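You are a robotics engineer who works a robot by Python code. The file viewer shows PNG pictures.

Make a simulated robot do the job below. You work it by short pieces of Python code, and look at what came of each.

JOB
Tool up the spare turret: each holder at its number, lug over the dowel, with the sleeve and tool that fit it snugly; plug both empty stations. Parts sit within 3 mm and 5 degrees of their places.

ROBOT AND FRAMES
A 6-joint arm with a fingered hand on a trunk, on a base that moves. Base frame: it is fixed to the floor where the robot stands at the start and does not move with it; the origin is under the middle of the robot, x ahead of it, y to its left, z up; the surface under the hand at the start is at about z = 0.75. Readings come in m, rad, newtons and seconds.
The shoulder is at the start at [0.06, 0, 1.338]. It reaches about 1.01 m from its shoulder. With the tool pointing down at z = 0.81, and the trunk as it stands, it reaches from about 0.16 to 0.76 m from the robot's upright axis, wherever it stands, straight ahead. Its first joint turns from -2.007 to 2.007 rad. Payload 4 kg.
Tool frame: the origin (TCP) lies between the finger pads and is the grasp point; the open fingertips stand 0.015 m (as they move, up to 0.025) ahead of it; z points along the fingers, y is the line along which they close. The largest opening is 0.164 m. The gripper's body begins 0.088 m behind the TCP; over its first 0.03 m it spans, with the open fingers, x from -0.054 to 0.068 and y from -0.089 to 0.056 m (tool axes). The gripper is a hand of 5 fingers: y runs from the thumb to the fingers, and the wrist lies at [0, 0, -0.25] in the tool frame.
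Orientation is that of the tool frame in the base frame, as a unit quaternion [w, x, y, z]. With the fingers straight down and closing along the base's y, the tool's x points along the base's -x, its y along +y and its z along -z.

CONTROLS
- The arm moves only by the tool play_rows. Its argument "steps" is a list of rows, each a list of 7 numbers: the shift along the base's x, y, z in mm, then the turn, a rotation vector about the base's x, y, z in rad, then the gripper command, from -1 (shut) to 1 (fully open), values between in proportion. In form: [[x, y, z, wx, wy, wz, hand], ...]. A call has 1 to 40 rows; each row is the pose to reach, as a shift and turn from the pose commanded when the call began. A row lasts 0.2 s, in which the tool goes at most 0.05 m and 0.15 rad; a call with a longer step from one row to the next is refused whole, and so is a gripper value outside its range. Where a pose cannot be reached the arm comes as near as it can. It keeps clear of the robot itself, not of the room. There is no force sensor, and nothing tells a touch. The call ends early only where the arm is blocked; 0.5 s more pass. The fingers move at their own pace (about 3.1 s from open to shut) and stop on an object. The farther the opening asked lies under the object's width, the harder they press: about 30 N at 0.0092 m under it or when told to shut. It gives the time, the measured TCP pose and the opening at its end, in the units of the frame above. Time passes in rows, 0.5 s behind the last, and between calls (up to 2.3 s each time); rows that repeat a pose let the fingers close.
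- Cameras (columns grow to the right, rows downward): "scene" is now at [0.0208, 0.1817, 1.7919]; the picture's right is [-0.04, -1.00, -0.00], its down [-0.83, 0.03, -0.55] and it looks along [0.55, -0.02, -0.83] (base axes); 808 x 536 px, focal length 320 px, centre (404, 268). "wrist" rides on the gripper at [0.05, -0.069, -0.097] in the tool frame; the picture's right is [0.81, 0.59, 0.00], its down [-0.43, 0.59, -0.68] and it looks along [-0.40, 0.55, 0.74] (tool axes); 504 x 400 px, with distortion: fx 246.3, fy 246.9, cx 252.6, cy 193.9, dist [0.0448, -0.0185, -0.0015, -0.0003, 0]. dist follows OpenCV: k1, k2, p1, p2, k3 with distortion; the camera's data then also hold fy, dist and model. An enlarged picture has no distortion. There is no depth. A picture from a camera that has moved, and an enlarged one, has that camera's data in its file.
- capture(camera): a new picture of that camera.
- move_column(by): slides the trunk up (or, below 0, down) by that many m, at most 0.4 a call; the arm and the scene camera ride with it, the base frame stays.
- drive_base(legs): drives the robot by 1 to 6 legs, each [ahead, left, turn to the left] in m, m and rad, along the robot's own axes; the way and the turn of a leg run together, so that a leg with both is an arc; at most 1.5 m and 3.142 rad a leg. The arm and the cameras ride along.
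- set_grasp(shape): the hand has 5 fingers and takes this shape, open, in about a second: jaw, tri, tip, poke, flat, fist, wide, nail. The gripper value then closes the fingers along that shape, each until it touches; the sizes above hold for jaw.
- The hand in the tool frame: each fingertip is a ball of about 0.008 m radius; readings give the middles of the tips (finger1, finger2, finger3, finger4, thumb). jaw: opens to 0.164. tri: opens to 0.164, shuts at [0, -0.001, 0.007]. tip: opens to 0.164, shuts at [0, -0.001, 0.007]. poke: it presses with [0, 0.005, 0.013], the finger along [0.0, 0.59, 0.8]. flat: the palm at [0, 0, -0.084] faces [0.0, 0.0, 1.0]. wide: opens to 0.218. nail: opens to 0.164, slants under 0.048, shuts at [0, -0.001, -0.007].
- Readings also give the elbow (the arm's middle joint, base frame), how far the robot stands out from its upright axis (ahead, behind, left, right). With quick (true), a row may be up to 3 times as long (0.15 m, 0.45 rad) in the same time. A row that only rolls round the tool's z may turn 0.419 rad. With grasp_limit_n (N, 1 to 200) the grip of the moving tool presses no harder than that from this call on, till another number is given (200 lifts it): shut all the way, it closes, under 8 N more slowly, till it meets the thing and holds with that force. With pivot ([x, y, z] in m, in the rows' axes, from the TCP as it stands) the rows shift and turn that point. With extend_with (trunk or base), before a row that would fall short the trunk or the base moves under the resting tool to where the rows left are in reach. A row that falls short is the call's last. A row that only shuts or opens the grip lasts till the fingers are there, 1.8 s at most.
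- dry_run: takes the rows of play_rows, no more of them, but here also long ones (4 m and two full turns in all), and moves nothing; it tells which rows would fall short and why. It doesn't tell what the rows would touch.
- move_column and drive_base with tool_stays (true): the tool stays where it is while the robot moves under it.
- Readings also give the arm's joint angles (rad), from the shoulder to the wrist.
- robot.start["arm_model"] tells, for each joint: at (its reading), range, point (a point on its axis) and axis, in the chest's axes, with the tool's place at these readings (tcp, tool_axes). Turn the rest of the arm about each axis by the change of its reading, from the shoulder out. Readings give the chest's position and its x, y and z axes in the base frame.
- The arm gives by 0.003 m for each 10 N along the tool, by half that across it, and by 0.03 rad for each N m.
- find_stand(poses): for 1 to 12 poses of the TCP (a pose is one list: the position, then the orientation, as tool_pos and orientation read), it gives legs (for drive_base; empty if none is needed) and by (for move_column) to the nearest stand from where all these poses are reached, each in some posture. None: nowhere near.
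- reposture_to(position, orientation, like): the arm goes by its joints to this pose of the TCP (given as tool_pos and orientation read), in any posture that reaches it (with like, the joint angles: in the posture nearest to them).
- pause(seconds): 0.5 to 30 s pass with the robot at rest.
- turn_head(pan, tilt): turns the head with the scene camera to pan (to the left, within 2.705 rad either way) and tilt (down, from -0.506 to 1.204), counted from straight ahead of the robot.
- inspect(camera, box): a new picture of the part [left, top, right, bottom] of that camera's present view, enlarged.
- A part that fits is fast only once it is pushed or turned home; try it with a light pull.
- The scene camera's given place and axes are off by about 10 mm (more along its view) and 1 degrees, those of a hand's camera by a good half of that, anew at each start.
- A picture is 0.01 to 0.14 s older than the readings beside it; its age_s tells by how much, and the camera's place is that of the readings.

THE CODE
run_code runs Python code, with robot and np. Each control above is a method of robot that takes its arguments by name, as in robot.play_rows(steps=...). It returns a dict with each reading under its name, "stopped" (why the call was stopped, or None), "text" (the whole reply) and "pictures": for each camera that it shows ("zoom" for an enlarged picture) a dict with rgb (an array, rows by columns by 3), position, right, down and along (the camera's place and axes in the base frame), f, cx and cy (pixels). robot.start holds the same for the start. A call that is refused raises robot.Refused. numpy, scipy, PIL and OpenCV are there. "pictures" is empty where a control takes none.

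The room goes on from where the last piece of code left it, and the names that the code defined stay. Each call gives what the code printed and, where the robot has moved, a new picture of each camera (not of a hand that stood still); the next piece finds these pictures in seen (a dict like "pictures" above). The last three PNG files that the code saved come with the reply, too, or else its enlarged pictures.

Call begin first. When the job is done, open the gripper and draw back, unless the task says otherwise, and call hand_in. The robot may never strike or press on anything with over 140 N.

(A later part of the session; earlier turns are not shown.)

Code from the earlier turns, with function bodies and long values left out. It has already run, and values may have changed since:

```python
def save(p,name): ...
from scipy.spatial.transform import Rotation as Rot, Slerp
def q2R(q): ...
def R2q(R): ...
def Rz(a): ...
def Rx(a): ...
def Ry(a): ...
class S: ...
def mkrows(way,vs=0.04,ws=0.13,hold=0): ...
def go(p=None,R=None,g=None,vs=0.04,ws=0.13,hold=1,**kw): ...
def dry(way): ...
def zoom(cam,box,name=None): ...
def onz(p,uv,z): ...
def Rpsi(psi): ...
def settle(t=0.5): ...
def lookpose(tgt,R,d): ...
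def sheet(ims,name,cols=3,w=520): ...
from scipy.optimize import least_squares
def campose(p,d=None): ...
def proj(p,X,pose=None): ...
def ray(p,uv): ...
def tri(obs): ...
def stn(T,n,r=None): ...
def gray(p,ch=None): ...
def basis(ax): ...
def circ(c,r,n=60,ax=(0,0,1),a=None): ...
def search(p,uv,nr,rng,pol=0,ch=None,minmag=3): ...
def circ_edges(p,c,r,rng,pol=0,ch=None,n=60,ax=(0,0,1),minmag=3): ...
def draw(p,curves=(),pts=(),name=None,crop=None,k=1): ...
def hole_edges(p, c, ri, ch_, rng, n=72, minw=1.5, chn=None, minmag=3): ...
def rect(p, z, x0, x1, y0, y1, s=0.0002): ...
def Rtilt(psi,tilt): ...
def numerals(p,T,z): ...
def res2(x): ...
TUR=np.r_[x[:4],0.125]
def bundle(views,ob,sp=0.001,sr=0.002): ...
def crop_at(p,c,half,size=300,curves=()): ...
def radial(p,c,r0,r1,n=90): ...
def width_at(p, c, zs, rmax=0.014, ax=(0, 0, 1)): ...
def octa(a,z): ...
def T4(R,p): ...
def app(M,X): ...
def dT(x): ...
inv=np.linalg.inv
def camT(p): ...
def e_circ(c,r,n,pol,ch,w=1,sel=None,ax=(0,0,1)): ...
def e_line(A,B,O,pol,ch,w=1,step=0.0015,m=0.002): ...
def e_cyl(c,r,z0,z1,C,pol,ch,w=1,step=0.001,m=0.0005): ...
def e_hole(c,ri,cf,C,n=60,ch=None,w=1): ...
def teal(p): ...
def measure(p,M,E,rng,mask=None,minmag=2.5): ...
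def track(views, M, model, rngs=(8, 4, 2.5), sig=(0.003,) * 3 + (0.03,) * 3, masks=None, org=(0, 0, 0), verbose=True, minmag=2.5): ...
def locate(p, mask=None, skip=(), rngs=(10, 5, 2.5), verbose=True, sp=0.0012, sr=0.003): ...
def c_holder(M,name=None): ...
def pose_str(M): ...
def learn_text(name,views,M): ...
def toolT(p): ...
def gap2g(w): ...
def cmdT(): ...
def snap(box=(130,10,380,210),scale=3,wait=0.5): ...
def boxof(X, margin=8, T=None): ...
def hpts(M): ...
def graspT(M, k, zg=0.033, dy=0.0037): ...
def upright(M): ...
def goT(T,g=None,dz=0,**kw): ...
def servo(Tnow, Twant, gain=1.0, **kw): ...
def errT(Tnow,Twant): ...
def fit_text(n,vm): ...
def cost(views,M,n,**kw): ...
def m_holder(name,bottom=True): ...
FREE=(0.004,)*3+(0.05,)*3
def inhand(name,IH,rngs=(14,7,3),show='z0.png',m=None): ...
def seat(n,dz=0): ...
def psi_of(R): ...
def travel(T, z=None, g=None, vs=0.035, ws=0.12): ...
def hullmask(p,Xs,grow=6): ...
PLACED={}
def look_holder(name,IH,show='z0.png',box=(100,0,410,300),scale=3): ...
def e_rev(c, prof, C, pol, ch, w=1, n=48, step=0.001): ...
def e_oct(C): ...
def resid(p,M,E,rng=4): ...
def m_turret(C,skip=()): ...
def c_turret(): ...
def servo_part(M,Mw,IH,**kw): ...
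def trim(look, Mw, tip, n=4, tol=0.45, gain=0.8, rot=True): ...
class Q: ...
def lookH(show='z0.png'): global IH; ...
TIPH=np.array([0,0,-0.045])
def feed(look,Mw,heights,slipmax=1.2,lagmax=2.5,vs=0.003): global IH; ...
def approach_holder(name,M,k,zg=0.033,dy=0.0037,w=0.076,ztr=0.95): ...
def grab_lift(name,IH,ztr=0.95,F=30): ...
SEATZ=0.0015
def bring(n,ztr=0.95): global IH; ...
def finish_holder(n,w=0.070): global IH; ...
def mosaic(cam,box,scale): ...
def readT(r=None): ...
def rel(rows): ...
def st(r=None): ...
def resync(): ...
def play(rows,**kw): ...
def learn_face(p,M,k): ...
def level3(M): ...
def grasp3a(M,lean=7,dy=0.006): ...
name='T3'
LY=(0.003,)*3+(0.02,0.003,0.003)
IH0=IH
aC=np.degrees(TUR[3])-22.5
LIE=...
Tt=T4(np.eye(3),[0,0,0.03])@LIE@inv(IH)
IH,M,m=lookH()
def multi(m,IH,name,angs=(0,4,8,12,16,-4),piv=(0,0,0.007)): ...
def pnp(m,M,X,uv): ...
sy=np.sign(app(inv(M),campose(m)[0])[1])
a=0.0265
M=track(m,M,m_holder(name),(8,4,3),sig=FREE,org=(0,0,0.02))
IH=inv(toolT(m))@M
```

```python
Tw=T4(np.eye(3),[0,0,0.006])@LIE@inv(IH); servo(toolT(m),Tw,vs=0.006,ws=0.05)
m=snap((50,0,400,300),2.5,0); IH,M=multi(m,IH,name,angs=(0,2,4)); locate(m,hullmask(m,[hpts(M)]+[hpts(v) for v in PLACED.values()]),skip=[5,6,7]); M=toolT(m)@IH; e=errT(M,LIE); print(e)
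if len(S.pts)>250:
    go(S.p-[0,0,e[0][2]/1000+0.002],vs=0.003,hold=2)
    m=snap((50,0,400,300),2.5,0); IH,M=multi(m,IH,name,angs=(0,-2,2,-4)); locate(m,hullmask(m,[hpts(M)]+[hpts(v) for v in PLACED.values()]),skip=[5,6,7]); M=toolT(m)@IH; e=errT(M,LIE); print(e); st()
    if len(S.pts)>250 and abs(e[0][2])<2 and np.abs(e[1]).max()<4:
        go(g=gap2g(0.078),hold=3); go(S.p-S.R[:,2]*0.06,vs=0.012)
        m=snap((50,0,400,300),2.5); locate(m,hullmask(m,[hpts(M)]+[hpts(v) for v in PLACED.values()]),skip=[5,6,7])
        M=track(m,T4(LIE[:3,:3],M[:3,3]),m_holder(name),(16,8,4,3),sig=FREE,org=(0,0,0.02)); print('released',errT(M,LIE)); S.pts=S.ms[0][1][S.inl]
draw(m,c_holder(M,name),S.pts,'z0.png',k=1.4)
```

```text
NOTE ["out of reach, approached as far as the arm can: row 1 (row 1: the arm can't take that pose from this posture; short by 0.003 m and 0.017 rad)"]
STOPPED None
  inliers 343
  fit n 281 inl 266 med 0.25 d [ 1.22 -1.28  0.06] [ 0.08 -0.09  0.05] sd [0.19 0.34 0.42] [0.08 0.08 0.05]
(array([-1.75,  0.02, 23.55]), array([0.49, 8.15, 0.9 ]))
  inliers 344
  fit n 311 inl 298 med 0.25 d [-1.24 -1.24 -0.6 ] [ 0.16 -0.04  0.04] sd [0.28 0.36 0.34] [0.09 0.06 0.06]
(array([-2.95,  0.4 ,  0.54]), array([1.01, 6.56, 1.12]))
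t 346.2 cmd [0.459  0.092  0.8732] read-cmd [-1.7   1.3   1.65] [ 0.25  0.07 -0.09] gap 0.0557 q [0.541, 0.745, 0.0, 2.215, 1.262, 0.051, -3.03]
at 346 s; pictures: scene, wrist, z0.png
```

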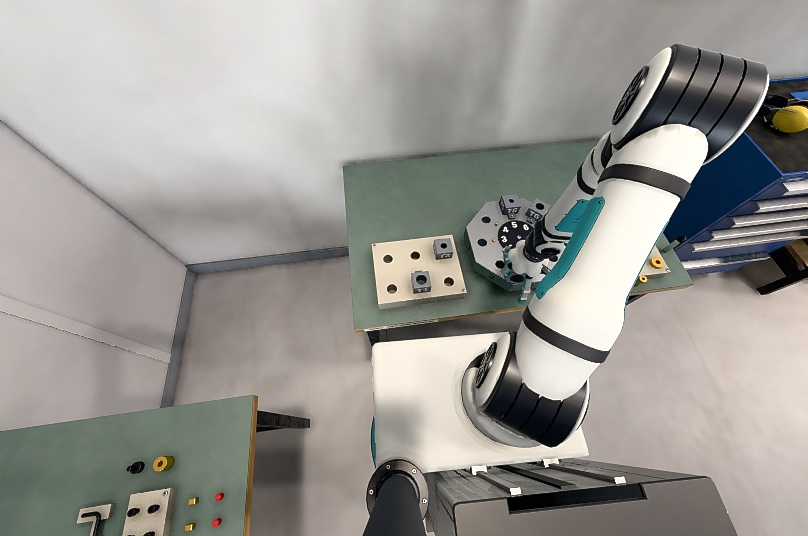

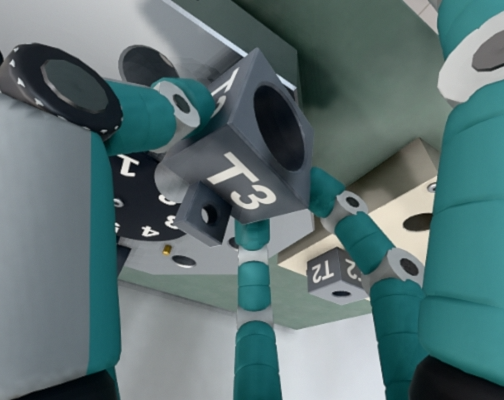

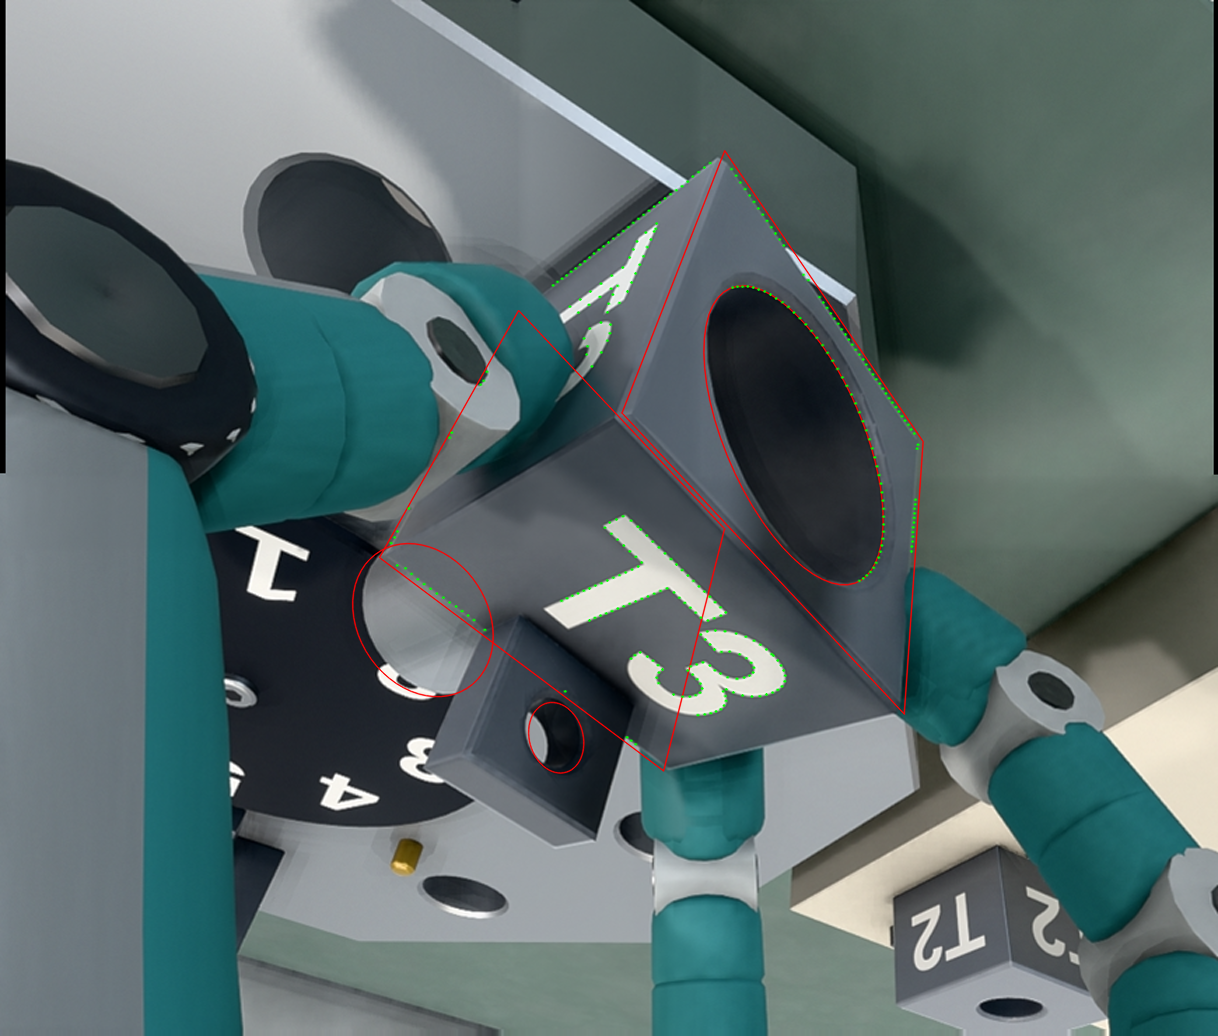

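```python
go(g=gap2g(0.056),hold=1,grasp_limit_n=30); go(g=gap2g(0.064),hold=2); go(g=gap2g(0.080),hold=2); st()
m=snap((50,0,400,300),2.5); mk=hullmask(m,[hpts(M)]+[hpts(v) for v in PLACED.values()]); locate(m,mk,skip=[5,6,7])
M=track(m,T4(LIE[:3,:3],M[:3,3]),m_holder(name),(20,10,5,3),sig=FREE,org=(0,0,0.02)); print('released',errT(M,LIE))
go(S.p+[0,0,0.075],vs=0.008); st()
m=snap((50,0,400,300),2.5); mk=hullmask(m,[hpts(M)]+[hpts(v) for v in PLACED.values()]); locate(m,mk,skip=[5,6,7])
M=track(m,M,m_holder(name),(12,6,3),sig=FREE,org=(0,0,0.02)); print('released',errT(M,LIE)); M3=M
draw(m,c_holder(M,name),S.ms[0][1][S.inl],'z0.png',k=1.4)
```

```text
t 349.4 cmd [0.459  0.092  0.8732] read-cmd [-0.4   1.3  -0.75] [0.37 0.17 0.14] gap 0.0801 q [0.541, 0.75, 0.0, 2.211, 1.264, 0.051, -3.03]
  fit n 376 inl 368 med 0.26 d [ 1.19 -0.68 -0.36] [ 0.07 -0.1   0.04] sd [0.24 0.33 0.33] [0.08 0.06 0.06]
  fit n 443 inl 422 med 0.30 d [-0.16 -0.48  2.44] [1.48 0.2  0.36] sd [0.11 0.05 0.05] [0.1  0.09 0.11]
released (array([-5.25,  1.24,  0.3 ]), array([-0.27,  0.31,  1.48]))
t 352.4 cmd [0.459  0.092  0.9482] read-cmd [-2.    1.3  -2.15] [ 0.22 -0.04  0.13] gap 0.0801 q [0.539, 0.529, 0.0, 2.286, 0.291, 0.166, -2.054]
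  fit n 591 inl 565 med 0.22 d [ 0.22 -0.74 -1.28] [-0.08 -0.08 -0.01] sd [0.18 0.34 0.36] [0.06 0.07 0.04]
  fit n 497 inl 453 med 0.25 d [ 0.71 -0.21  0.16] [ 0.07  0.04 -0.33] sd [0.25 0.06 0.07] [0.13 0.11 0.13]
released (array([-5.45,  1.11,  1.01]), array([0.06, 0.24, 1.55]))
at 353 s; pictures: scene, wrist, z0.png
```

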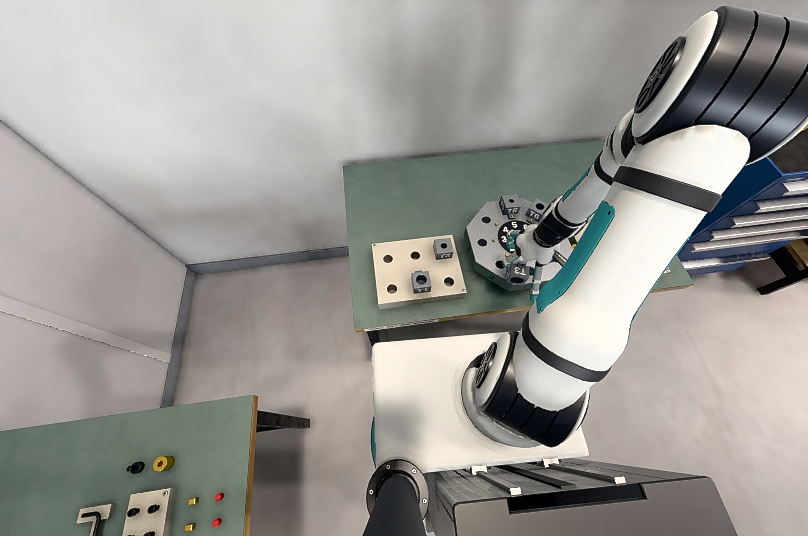

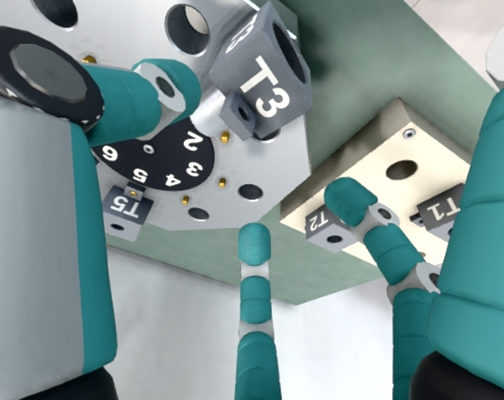

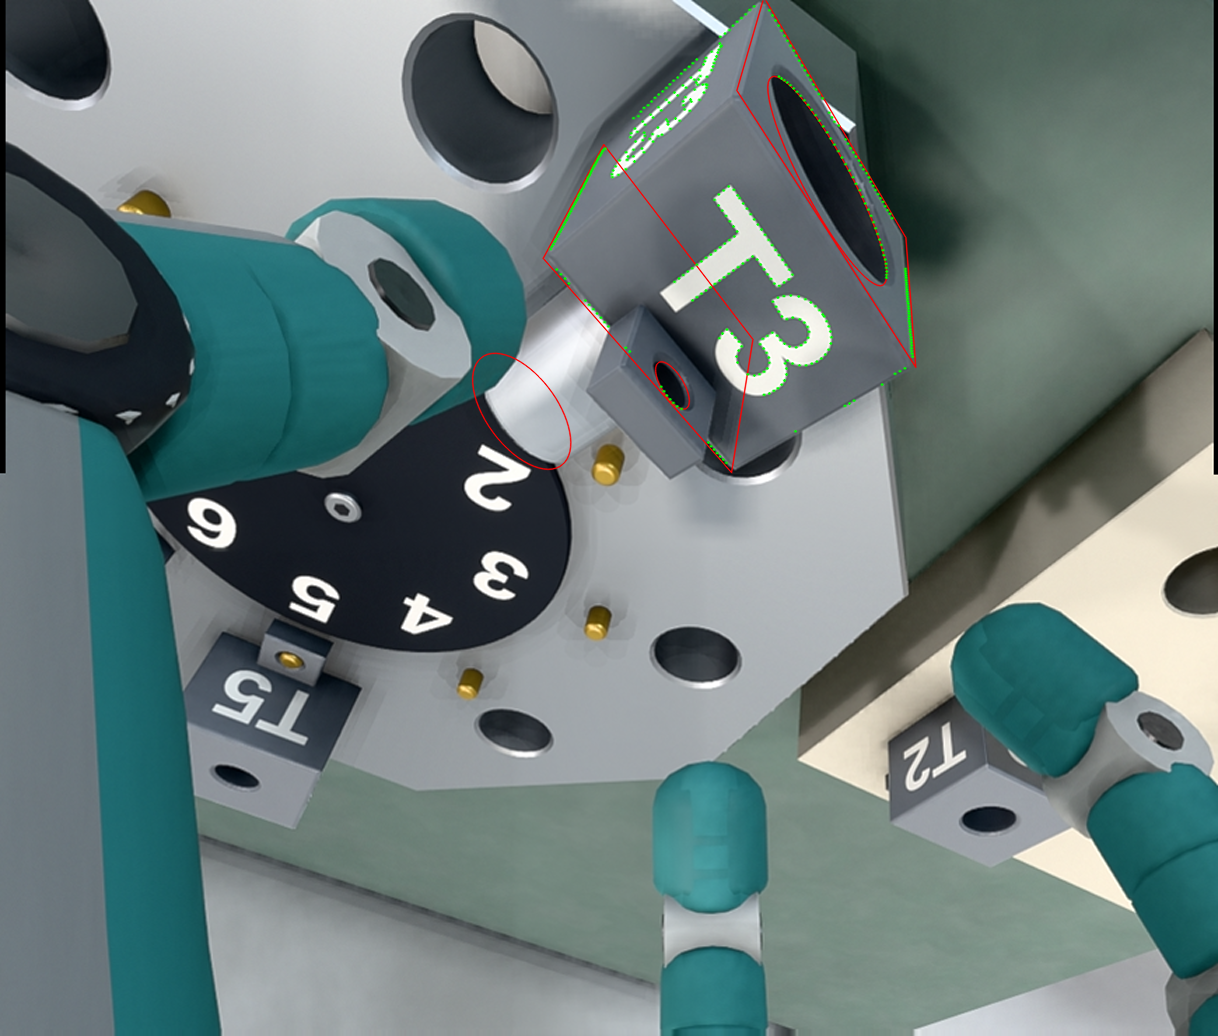

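```python
r=robot.move_column(by=0.10); S.last=r; settle(1); resync(); st()
def grasp3b(M,dy=0.005):
    M,a=level3(M); R=Rz(a-180)@Ry(-45)@Rpsi(0)
    tipc=app(M,[0.004,0,0.021]); return T4(R,tipc-R[:,2]*0.007+R[:,1]*dy)
G=grasp3b(M3); IHp=inv(G)@M3
UPR=T4(Rz(np.degrees(TUR[3])-15),stn(TUR,1)); Tu=UPR@inv(IHp)
pre=G[:3,3]-G[:3,2]*0.07
print(G,Tu,app(G,[[0.112,-0.037,-0.011],[0.089,-0.029,0.005]]),app(Tu,[[-0.112,-0.037,-0.011],[-0.089,-0.029,0.005]]))
for nm,p,R in [('pre',pre,G[:3,:3]),('G',G[:3,3],G[:3,:3]),('up',Tu[:3,3]+[0,0,0.08],Tu[:3,:3]),('in',Tu[:3,3],Tu[:3,:3])]:
    print(nm); dry([(p,R)])
```

```text
t 355.7 cmd [0.4585 0.0934 1.0468] read-cmd [0. 0. 0.] [0. 0. 0.] gap 0.0801 q [0.539, 0.525, 0.0, 2.285, 0.284, 0.169, -2.046]
[[-0.6741  0.3021  0.6741  0.4469]
 [ 0.2136  0.9533 -0.2136  0.092 ]
 [-0.7071  0.     -0.7071  0.8622]
 [ 0.      0.      0.      1.    ]] [[ 0.6955 -0.202   0.6895  0.4621]
 [-0.1434 -0.9794 -0.1422  0.0259]
 [ 0.704  -0.     -0.7102  0.8503]
 [ 0.      0.      0.      1.    ]] [[0.3529 0.083  0.7908]
 [0.3816 0.0823 0.7958]] [[0.3841 0.0798 0.7792]
 [0.4095 0.0664 0.784 ]]
pre
would fall short: row 1 (row 1: the arm can't take that pose from this posture; short by 0.135 m and 0.559 rad; another posture of the arm reaches the last pose; with extend_with the robot looks for a place from which the rows are in reach)
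fingertips at the last pose, as now bent (base frame): [[0.304, 0.098, 0.839], [0.396, 0.148, 0.888], [0.433, 0.136, 0.927], [0.456, 0.051, 1.0], [0.389, 0.06, 0.907]]
G
would fall short: row 1 (row 1: the arm can't take that pose from this posture; short by 0.169 m and 0.559 rad; another posture of the arm reaches the last pose; with extend_with the robot looks for a place from which the rows are in reach)
fingertips at the last pose, as now bent (base frame): [[0.351, 0.083, 0.79], [0.443, 0.133, 0.838], [0.48, 0.121, 0.878], [0.504, 0.036, 0.95], [0.436, 0.045, 0.857]]
up
every row is in reach
fingertips at the last pose, as now bent (base frame): [[0.54, 0.047, 1.017], [0.477, -0.016, 0.946], [0.438, -0.008, 0.906], [0.382, 0.079, 0.859], [0.476, 0.072, 0.925]]
in
every row is in reach
fingertips at the last pose, as now bent (base frame): [[0.54, 0.047, 0.937], [0.477, -0.016, 0.866], [0.438, -0.008, 0.826], [0.382, 0.079, 0.779], [0.476, 0.072, 0.845]]
at 356 s; pictures: scene, wrist
```

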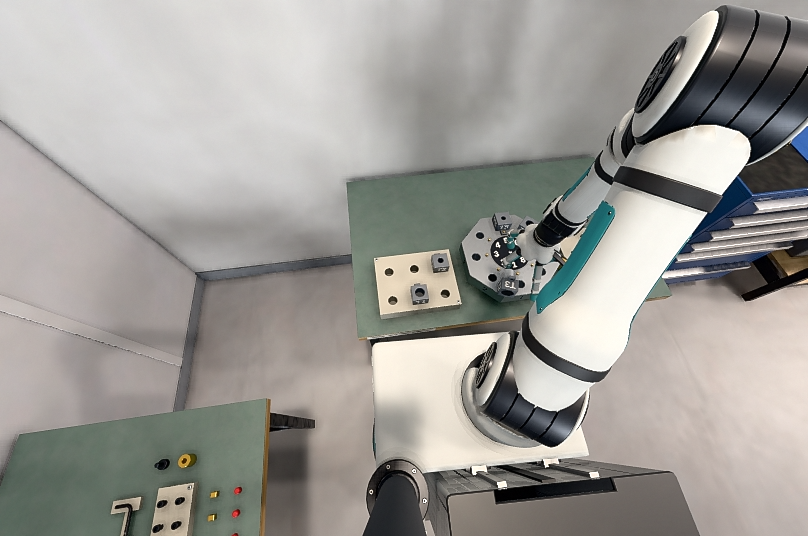

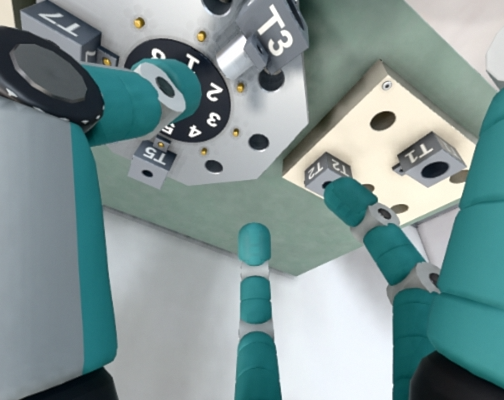

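```python
r=robot.reposture_to(position=[0.44,0.10,1.03],orientation=R2q(G[:3,:3]),like=[0.6,0.3,0,2.35,-0.2,-0.6,-1.7]); S.last=r; print(r['text'].split('\n')[0:8]); settle(1)
S.p=np.array([0.44,0.10,1.03]); S.R=G[:3,:3].copy(); st()
def roll(R,a): return R@Rz(a)
way=[(pre,G[:3,:3]),(G[:3,3],G[:3,:3]),(G[:3,3]+[0,0,0.075],G[:3,:3]),(G[:3,3]+[0,-0.03,0.075],roll(G[:3,:3],90)),(Tu[:3,3]+[0,0,0.08],Tu[:3,:3]),(Tu[:3,3],Tu[:3,:3])]
dry(way)
```

```text
Traceback (most recent call last):
  File "code51", line 2, in <module>
    r=robot.reposture_to(position=[0.44,0.10,1.03],orientation=R2q(G[:3,:3]),like=[0.6,0.3,0,2.35,-0.2,-0.6,-1.7]); S.last=r; print(r['text'].split('\n')[0:8]); settle(1)
Refused: it found no way there; nothing moved
at 356 s; pictures: scene, wrist
```

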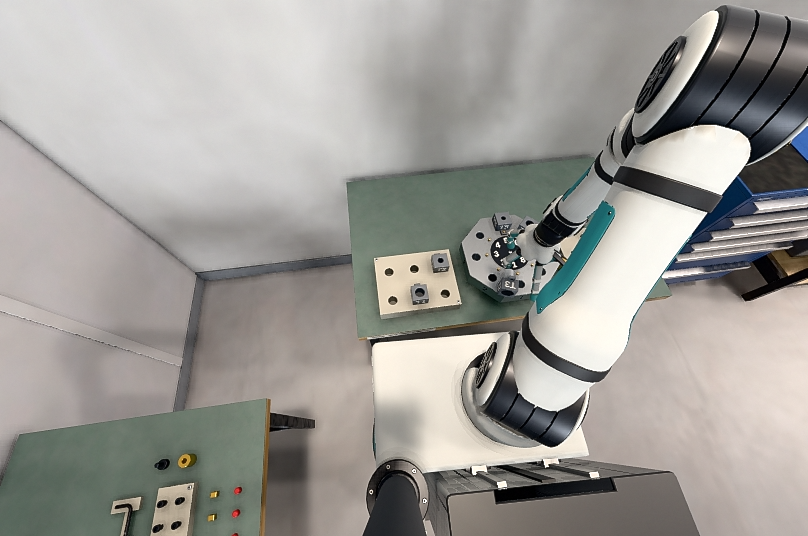

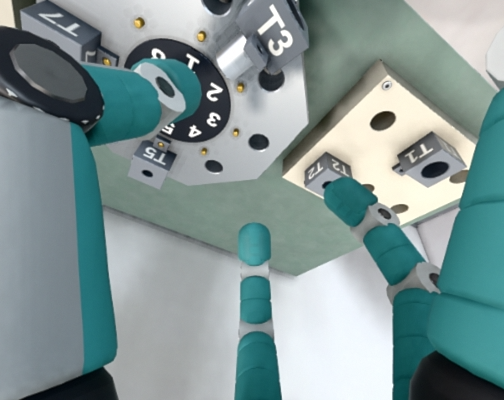

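```python
AM=robot.start['arm_model']
def fk(q):
    T=np.eye(4)
    for i in range(7):
        ax=np.array(AM['axis'][i]); 
        if np.linalg.norm(ax)<0.5: continue
        R=Rot.from_rotvec(ax/np.linalg.norm(ax)*(q[i]-AM['at'][i])).as_matrix(); p=np.array(AM['point'][i]); T=T@T4(R,p-R@p)
    return T@T4(np.array(AM['tool_axes']).T,AM['tcp'])
def chestT(d=(0,0,0)): return T4(np.array(S.last['chest axes']).T,np.array(S.last['chest position'])+d)
def ik(T,q0,d=(0,0,0)):
    Tc=inv(chestT(d))@T
    def rs(x):
        F=fk(np.r_[x[:2],0,x[2:]]); return np.r_[(F[:3,3]-Tc[:3,3])*5,Rot.from_matrix(F[:3,:3]@Tc[:3,:3].T).as_rotvec()]
    s=least_squares(rs,np.r_[q0[:2],q0[3:]]); return np.r_[s.x[:2],0,s.x[2:]],np.linalg.norm(s.fun)
print(errT(chestT()@fk(S.last['joint angles']),readT()))
def roll(R,a): return R@Rz(a)
way=[(pre+[0.03,0,0.05],G[:3,:3]),(pre,G[:3,:3]),(G[:3,3],G[:3,:3]),(G[:3,3]+[0,0,0.075],G[:3,:3]),(G[:3,3]+[0,-0.03,0.075],roll(G[:3,:3],90)),(Tu[:3,3]+[0,0,0.08],Tu[:3,:3]),(Tu[:3,3],Tu[:3,:3])]
for d in [(0,0,0),(0,0,0.08),(-0.1,0,0)]:
    q=np.array([0.6,0.3,0,2.35,-0.2,-0.6,-1.7]); print(d)
    for p,R in way: q,e=ik(T4(R,p),q,d); print(np.round(q,2),round(e,4))
```

```text
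(array([-1.66,  0.66,  0.67]), array([-0.07, -0.15, -0.09]))
(0, 0, 0)
[ 0.68  1.01  0.    2.47 -0.29 -1.11 -1.71] 0.0
[ 0.77  1.2   0.    2.4  -0.35 -1.21 -1.78] 0.0
[ 0.68  1.31  0.    2.19 -0.29 -1.13 -1.71] 0.0
[ 0.68  1.07  0.    2.37 -0.3  -1.07 -1.7 ] 0.0
[ 0.77  1.06  0.    2.33 -0.38 -1.02 -0.13] 0.0
[ 0.87  1.07  0.    2.21 -0.59 -0.89  1.46] 0.0
[ 0.87  1.31  0.    2.03 -0.57 -0.94  1.42] 0.0
(0, 0, 0.08)
[ 0.68  1.27  0.    2.29 -0.28 -1.18 -1.73] 0.0
[ 0.77  1.44  0.    2.19 -0.34 -1.24 -1.8 ] 0.0
[ 0.68  1.54  0.    1.97 -0.29 -1.14 -1.72] 0.0
[ 0.68  1.32  0.    2.18 -0.29 -1.13 -1.71] 0.0
[ 0.77  1.31  0.    2.14 -0.37 -1.07 -0.16] 0.0
[ 0.87  1.31  0.    2.03 -0.57 -0.94  1.42] 0.0
[ 0.87  1.53  0.    1.81 -0.56 -0.95  1.42] 0.0
(-0.1, 0, 0)
[ 0.47  0.97  0.    2.29 -0.15 -0.9  -1.59] 0.0
[ 0.52  1.14  0.    2.24 -0.18 -1.02 -1.63] 0.0
[ 0.49  1.27  0.    2.02 -0.16 -0.93 -1.6 ] 0.0
[ 0.49  1.05  0.    2.18 -0.17 -0.87 -1.59] 0.0
[ 0.57  1.05  0.    2.15 -0.25 -0.84 -0.02] 0.0
[ 0.67  1.08  0.    2.03 -0.48 -0.75  1.6 ] 0.0
[ 0.67  1.3   0.    1.85 -0.46 -0.79  1.56] 0.0
at 356 s; pictures: none, as the robot has not moved
```

```python
P=np.array([0.55,0.04,1.03]); q,e=ik(T4(G[:3,:3],P),np.array([0.6,0.3,0,2.35,-0.2,-0.6,-1.7])); print(q,e)
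r=robot.reposture_to(position=list(P),orientation=R2q(G[:3,:3]),like=[float(v) for v in q]); S.last=r; print(r['stopped']); settle(1)
S.p=P.copy(); S.R=G[:3,:3].copy(); st()
dry(way)
```

```text
[ 0.6154  0.7684  0.      2.2597 -0.3458 -0.6775 -1.516 ] 1.1751184708690368e-10
None
t 358.8 cmd [0.55 0.04 1.03] read-cmd [-0.1  0.  -0.9] [0.05 0.01 0.04] gap 0.0802 q [0.614, 0.766, 0.0, 2.265, -0.346, -0.681, -1.518]
every row is in reach
fingertips at the last pose, as now bent (base frame): [[0.541, 0.047, 0.938], [0.478, -0.016, 0.866], [0.439, -0.008, 0.826], [0.383, 0.079, 0.779], [0.477, 0.072, 0.845]]
at 359 s; pictures: scene, wrist
```

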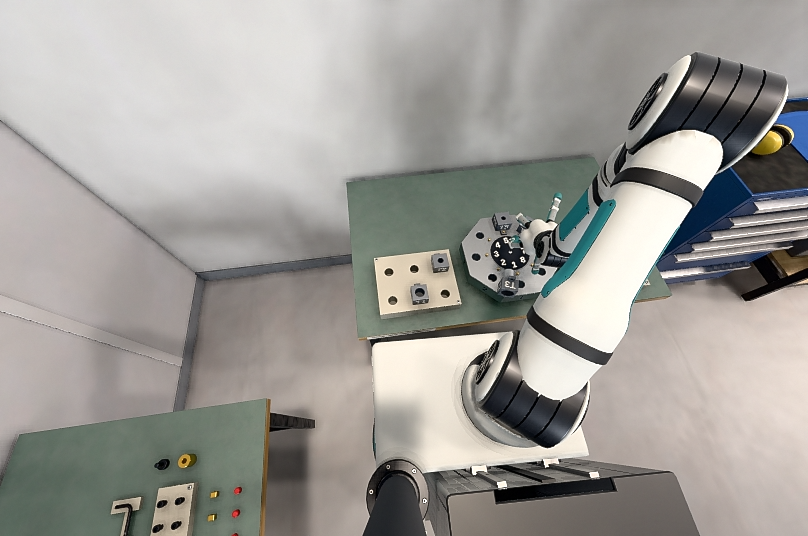

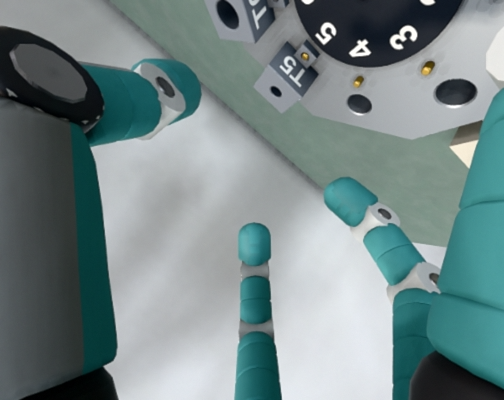

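```python
go(way[0][0],g=gap2g(0.076),vs=0.025); go(G[:3,3]-G[:3,2]*0.05,vs=0.02)
def look3(M3,show=None):
    m=snap((90,0,400,300),2.5); M=track(m,M3,m_holder(name),(16,8,4,3),sig=LY,org=(0,0,0.02)); 
    if show: draw(m,c_holder(M,name),S.ms[0][1][S.inl],show,k=1.4)
    return m,M
m,M=look3(M3,'z1.png'); G=grasp3b(M); print(errT(toolT(m),G))
if S.inl.sum()>250:
    servo(toolT(m),T4(G[:3,:3],G[:3,3]-G[:3,2]*0.05)); go(S.p+G[:3,2]*0.05,vs=0.008)
    m,M=look3(M,'z0.png'); G=grasp3b(M); print(errT(toolT(m),G)); IH=inv(toolT(m))@M; st(); print(app(inv(IH),S.last['fingertips'])*1000)
```

```text
fit n 428 inl 378 med 0.29 d [-1.02  0.92  0.63] [-0.43 -0.02  0.12] sd [0.09 0.07 0.13] [0.2  0.13 0.1 ]
(array([-34.47,  11.53,  36.41]), array([-0.05,  0.  ,  0.53]))
  fit n 405 inl 365 med 0.26 d [-0.09  0.21 -0.3 ] [ 0.27 -0.02 -0.03] sd [0.04 0.05 0.07] [0.13 0.11 0.1 ]
(array([ 0.8 , -0.42,  0.1 ]), array([ 0.04,  0.08, -0.13]))
t 365.4 cmd [0.4477 0.0912 0.8612] read-cmd [0.89 1.83 0.23] [0.04 0.12 0.2 ] gap 0.0751 q [0.677, 1.311, 0.0, 2.196, -0.278, -1.133, -1.71]
[[-63.0763 -31.6083 113.1987]
 [-15.7286  41.1133  38.8153]
 [ 23.0332  42.2367   0.6394]
 [ 93.9558 -31.6361 -46.8445]
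 [  3.9892 -41.1746  20.4468]]
at 365 s; pictures: scene, wrist, z1.png, z0.png
```

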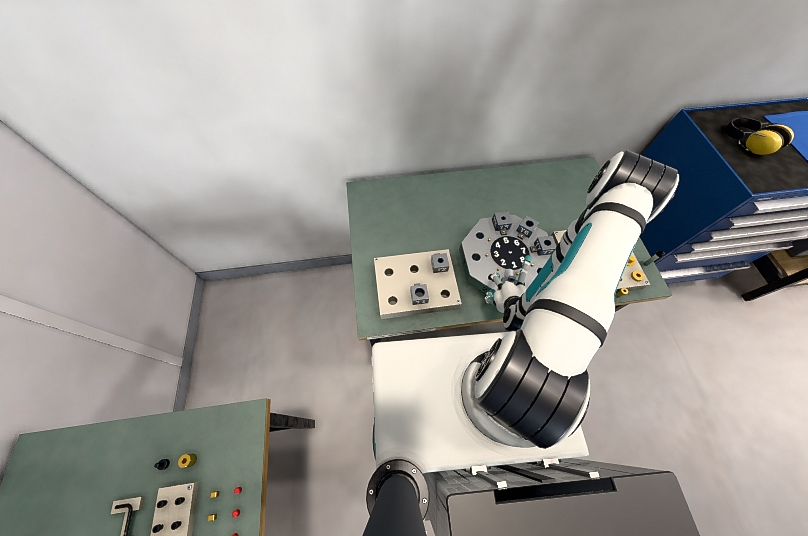

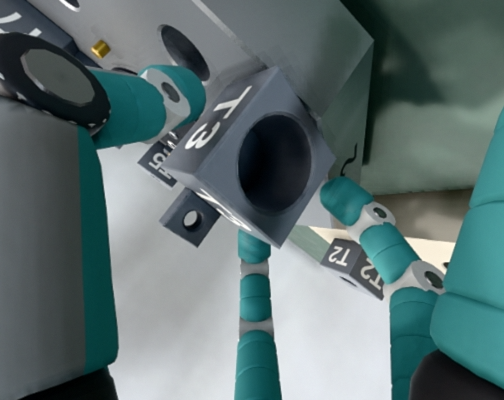

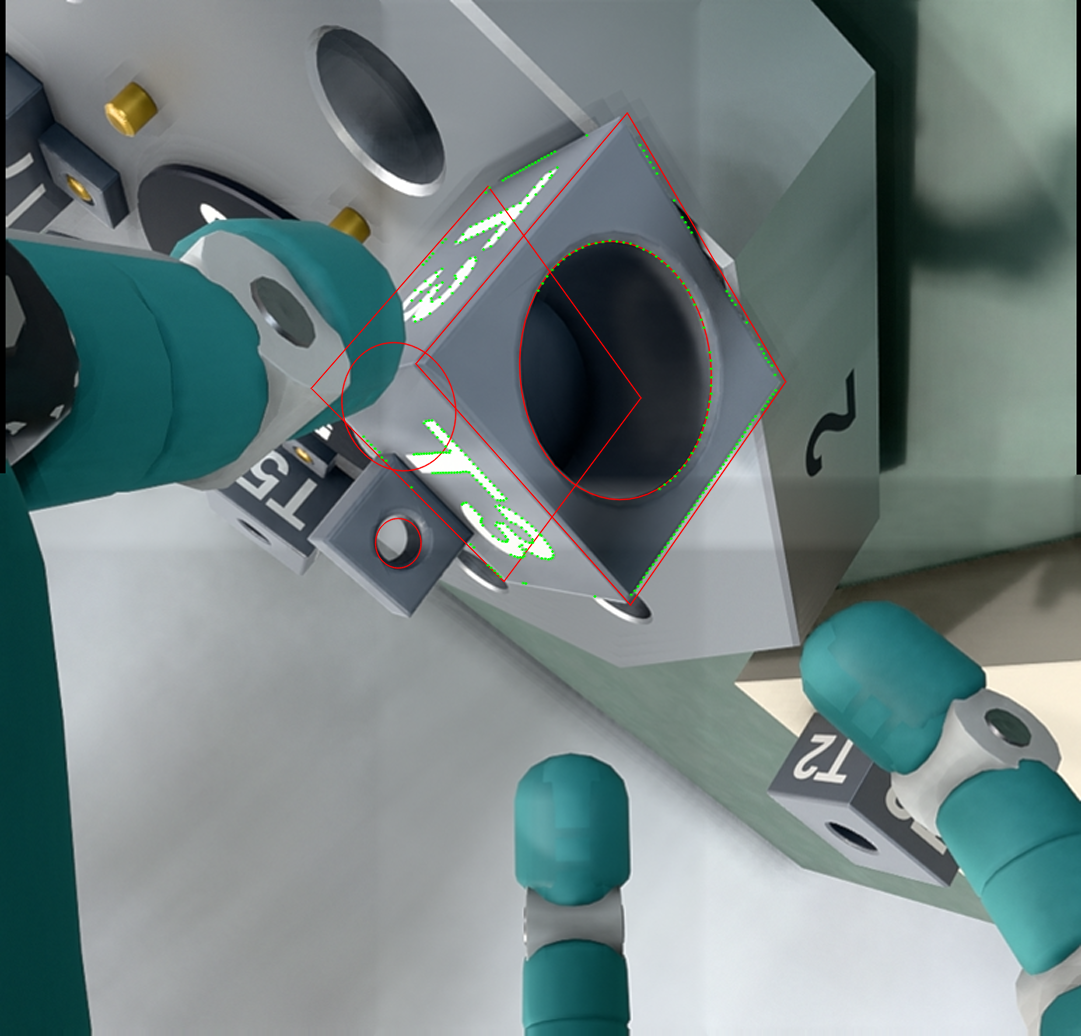

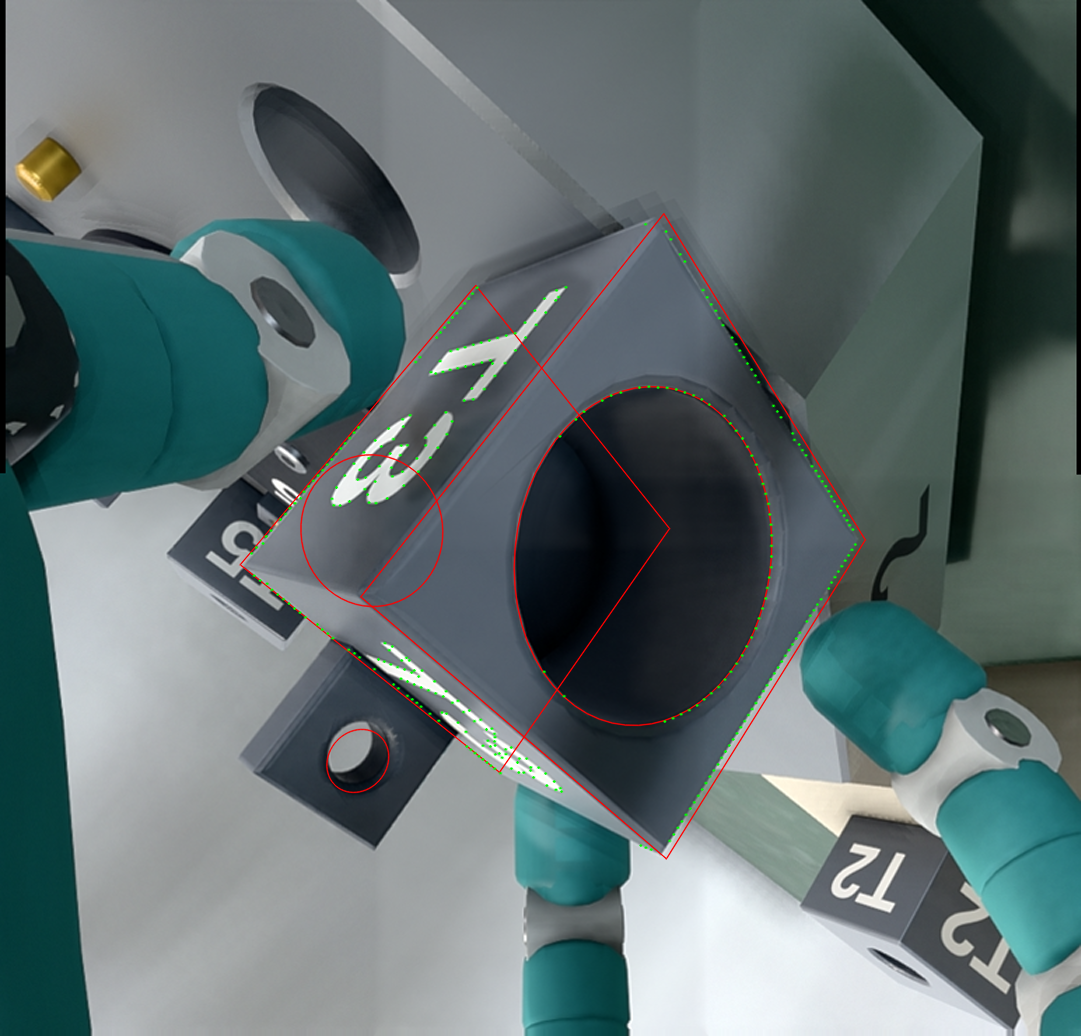

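```python
IH0=IH; go(g=-1,hold=2,grasp_limit_n=40); print(S.last['finger_gap'],app(inv(IH),S.last['fingertips'])*1000)
if 0.05<S.last['finger_gap']<0.06:
    p0=S.p.copy(); Ra=S.R.copy(); Tu=UPR@inv(IH); pu=Tu[:3,3]+[0,0,0.075]
    rows=mkrows([(p0+[0,0,0.01],None,None)],0.005)
    rows+=[(p0+[0,0,z],Ra,-1) for z in (0.02,0.035,0.05,0.062,0.07)]
    p1=p0+[0,0,0.07]; Rend=Tu[:3,:3]; sw=Rot.from_matrix(Rend@roll(Ra,180).T).as_rotvec()
    N=23
    rows+=[(p1+(pu-p1)*i/N,Rot.from_rotvec(sw*i/N).as_matrix()@roll(Ra,180*i/N),-1) for i in range(1,N+1)]
    play(rows+[rows[-1]]); st()
    m=snap((50,0,400,300),2.5); IH,M=multi(m,IH0,name,angs=(0,3,-3,6,-6,10,-10)); print(errT(IH,IH0),app(inv(IH),S.last['fingertips'])*1000)
    locate(m,hullmask(m,[hpts(M)]+[hpts(v) for v in PLACED.values()]),skip=[5,6,7]); M=toolT(m)@IH; print(errT(M,UPR))
    draw(m,c_holder(M,name)+c_turret(),np.r_[S.pts,S.ms[0][1][S.inl]],'z0.png',k=1.4)
```

```text
0.0556 [[-60.6157 -26.6625  91.8379]
 [ -5.204   31.1763  33.2738]
 [ 16.9799  32.7733  10.6185]
 [ 77.3428 -27.8927 -44.6958]
 [  5.1412 -31.8763  20.8524]]
t 374.4 cmd [0.462  0.0261 0.9244] read-cmd [-0.42  0.2  -0.96] [-0.02  0.22  0.13] gap 0.0555 q [0.874, 1.084, 0.0, 2.208, -0.588, -0.902, 1.454]
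  inliers 266
(array([-0.8 , -3.09,  0.3 ]), array([-0.18,  0.54,  1.38])) [[-58.4992 -22.8728  84.5235]
 [ -9.7496  31.3935  34.4231]
 [ 18.3766  30.6111   7.2254]
 [ 68.6442 -19.0521 -40.2778]
 [  4.3595 -32.3121  20.9108]]
  fit n 227 inl 222 med 0.18 d [-1.38  0.13  0.03] [0.   0.04 0.08] sd [0.34 0.41 0.43] [0.11 0.11 0.05]
(array([-0.72,  4.17, 73.01]), array([ 0.75, -0.55, -1.09]))
at 375 s; pictures: scene, wrist, z0.png
```

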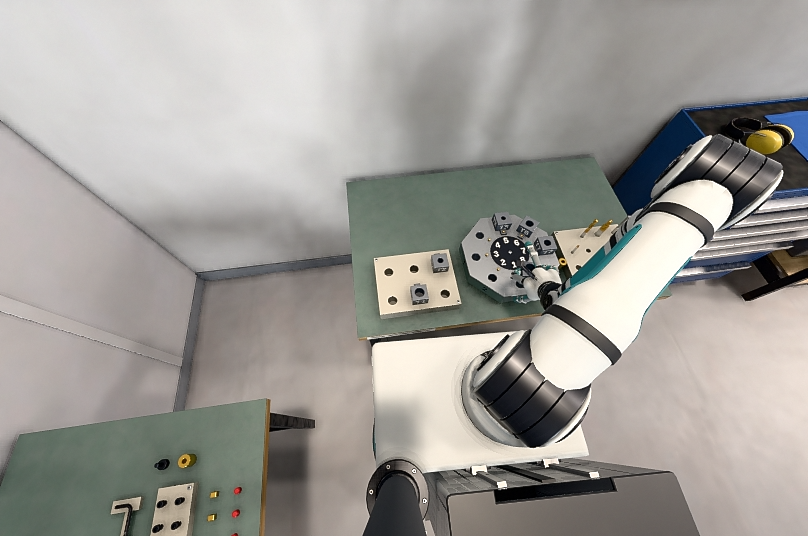

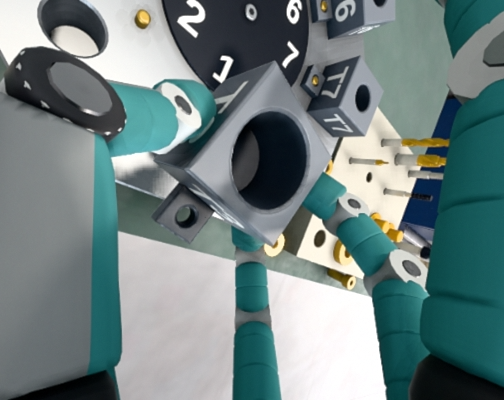

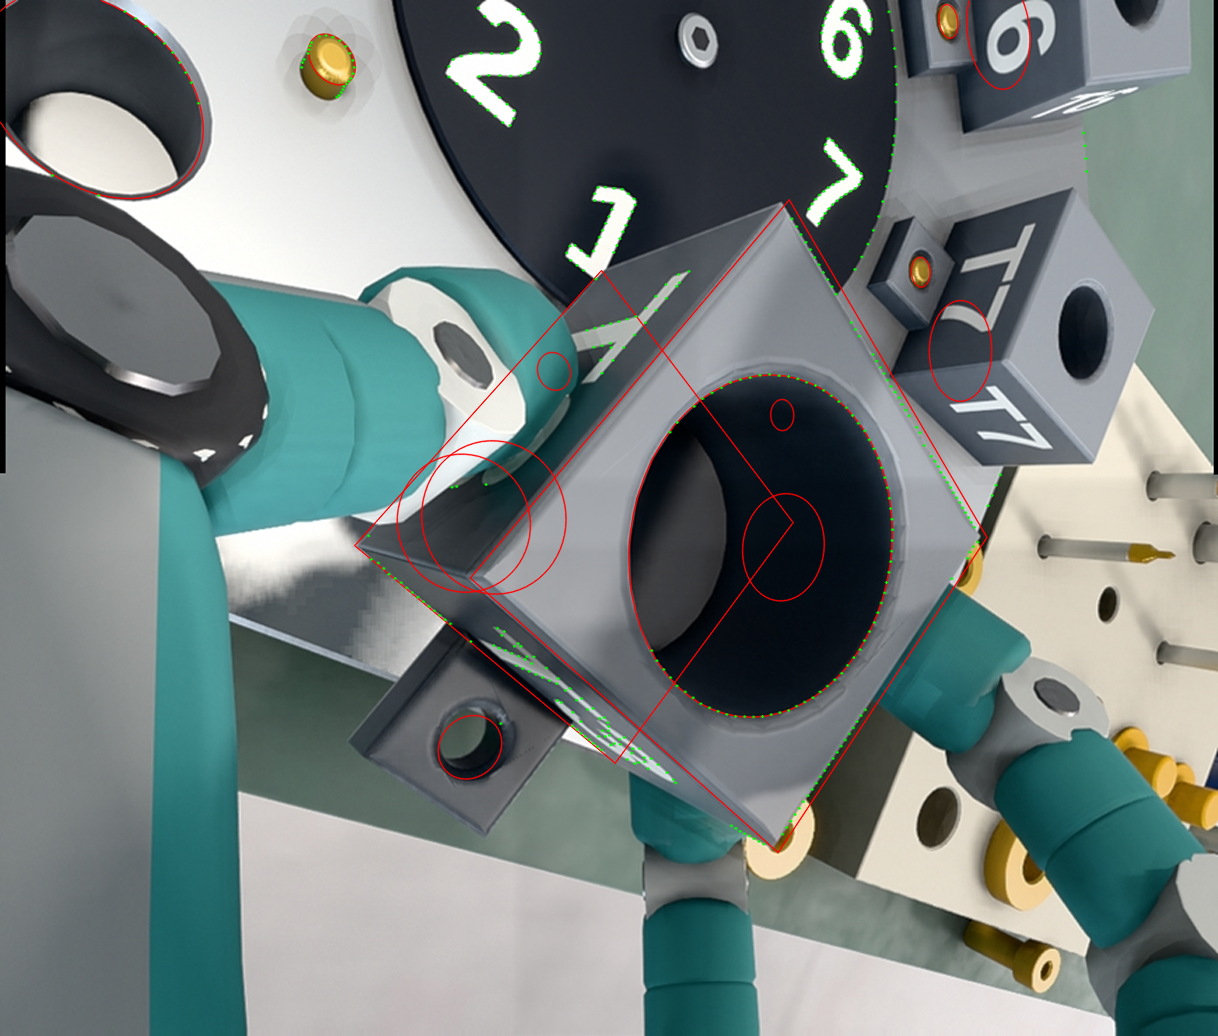

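```python
def up_(M,dz): return T4(np.eye(3),[0,0,dz])@M
servo_part(M,up_(UPR,0.052),IH,vs=0.008)
IH,M,m=trim(lookH,up_(UPR,0.051),TIPH,gain=0.6,tol=0.55); st()
ok,M=feed(lookH,up_(UPR,SEATZ),[0.041,0.033,0.020,0.007]); print(app(toolT(m) if False else cmdT(),S.last['fingertips']))
```

```text
>> tip err [-0.43  1.8   1.86] rot [0.7  0.42 0.45]
   >> tip err [-0.02 -0.31  0.18] rot [-0.02  0.13 -0.  ]
t 377.7 cmd [0.463  0.0217 0.9026] read-cmd [-0.06 -1.36 -0.39] [ 0.21 -0.04 -0.31] gap 0.0554 q [0.878, 1.15, 0.0, 2.155, -0.579, -0.916, 1.419]
   h 41.0 at [ 0.22  0.34 43.22] [0.14 0.36 0.39] slip [ 0.11  0.19 -0.03] [ 0.21 -0.07 -0.35] gap 0.0555
   h 33.0 at [ 0.8  -0.3  31.54] [0.17 0.79 1.08] slip [ 0.08  0.25 -0.06] [ 0.44 -0.49 -0.5 ] gap 0.0551
   h 20.0 at [-0.05  0.56 21.52] [-0.09  0.39  1.23] slip [0.22 0.09 0.15] [ 0.05  0.5  -0.17] gap 0.0554
   h 7.0 at [0.34 0.29 5.71] [-0.35 -0.55  2.31] slip [0.32 0.3  0.7 ] [ 0.6   0.93 -0.86] gap 0.0554
[[ 0.5337  0.0381  0.9165]
 [ 0.477  -0.0049  0.8676]
 [ 0.4487 -0.0008  0.8404]
 [ 0.4095  0.0596  0.7905]
 [ 0.4743  0.0585  0.8522]]
at 385 s; pictures: scene, wrist, z0.png
```

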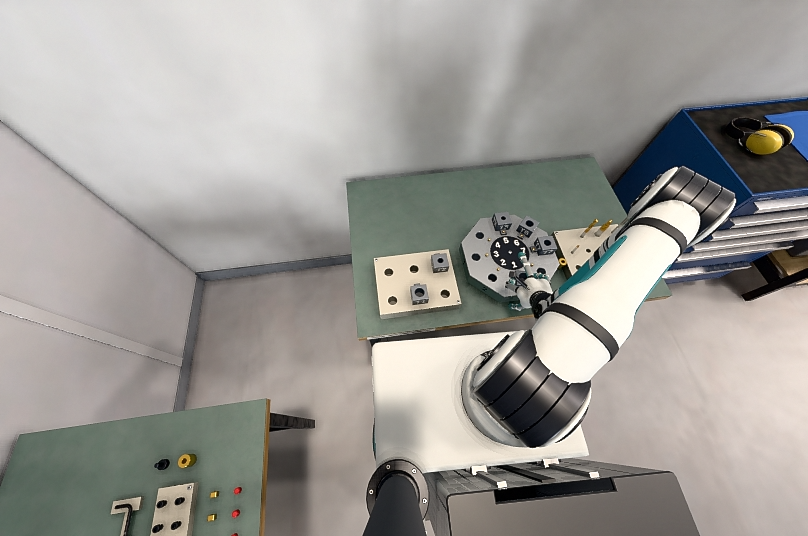

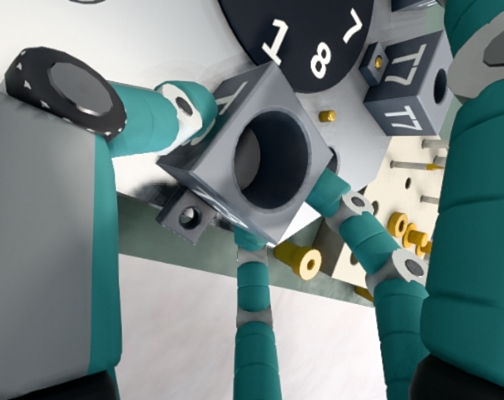

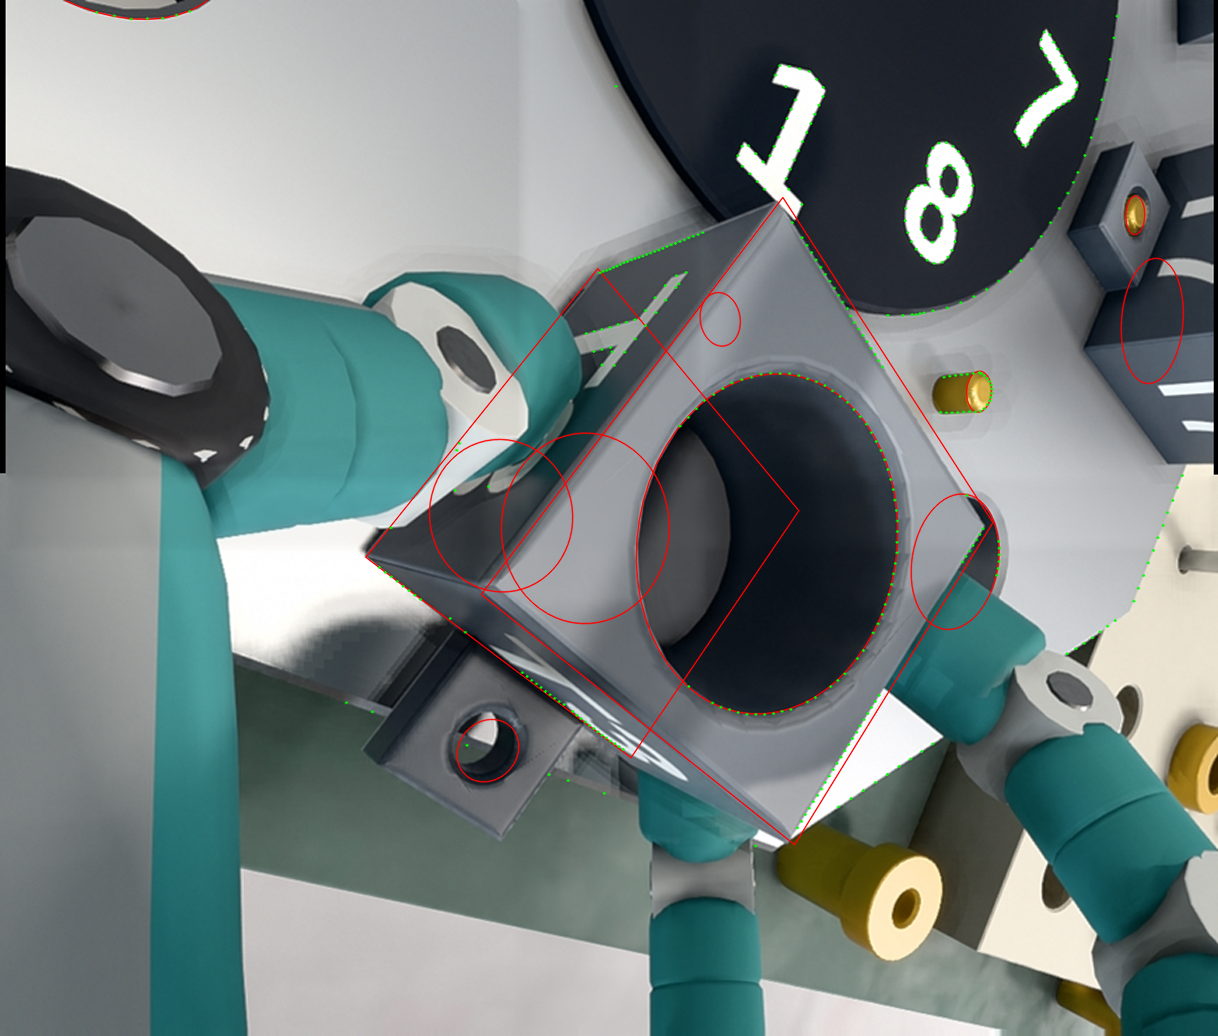

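```python
go(g=gap2g(0.056),hold=1,grasp_limit_n=30); go(g=gap2g(0.070),hold=2)
go(S.p-S.R[:,2]*0.06+[0,0,0.004],vs=0.01); go(S.p+[0.03,0,0.07],vs=0.02); go([0.55,0.04,1.03]); st()
R=Rpsi(-100); P=np.array([0.56,0.06,1.0]); q,e=ik(T4(R,P),np.array([0.5,0.7,0,2.0,0,0.4,-0.3])); print(q,e)
r=robot.reposture_to(position=list(P),orientation=R2q(R),like=[float(v) for v in q]); S.last=r; print(r['stopped']); settle(1)
S.p=P.copy(); S.R=R.copy(); st()
r=robot.move_column(by=-0.09,tool_stays=True); S.last=r; settle(1); st()
robot.set_grasp(shape='jaw'); S.g=1
```

```text
t 392.5 cmd [0.55 0.04 1.03] read-cmd [-1.7  0.5  0.7] [ 0.16 -0.14 -0.2 ] gap 0.0714 q [0.656, 0.764, 0.0, 2.255, -0.504, -0.675, 1.632]
[ 0.4703  0.8527  0.      1.7639 -0.      0.5253 -0.2922] 3.5326126826001593e-09
None
t 397.5 cmd [0.56 0.06 1.  ] read-cmd [-0.2  0.4  0.7] [-0.22  0.26 -0.07] gap 0.0714 q [0.471, 0.848, 0.0, 1.77, -0.009, 0.525, -0.284]
t 400.5 cmd [0.56 0.06 1.  ] read-cmd [ 0.4 -0.8  0.5] [-0.22  0.26 -0.07] gap 0.0714 q [0.471, 0.654, 0.0, 1.82, -0.007, 0.667, -0.288]
at 401 s; pictures: scene, wrist
```

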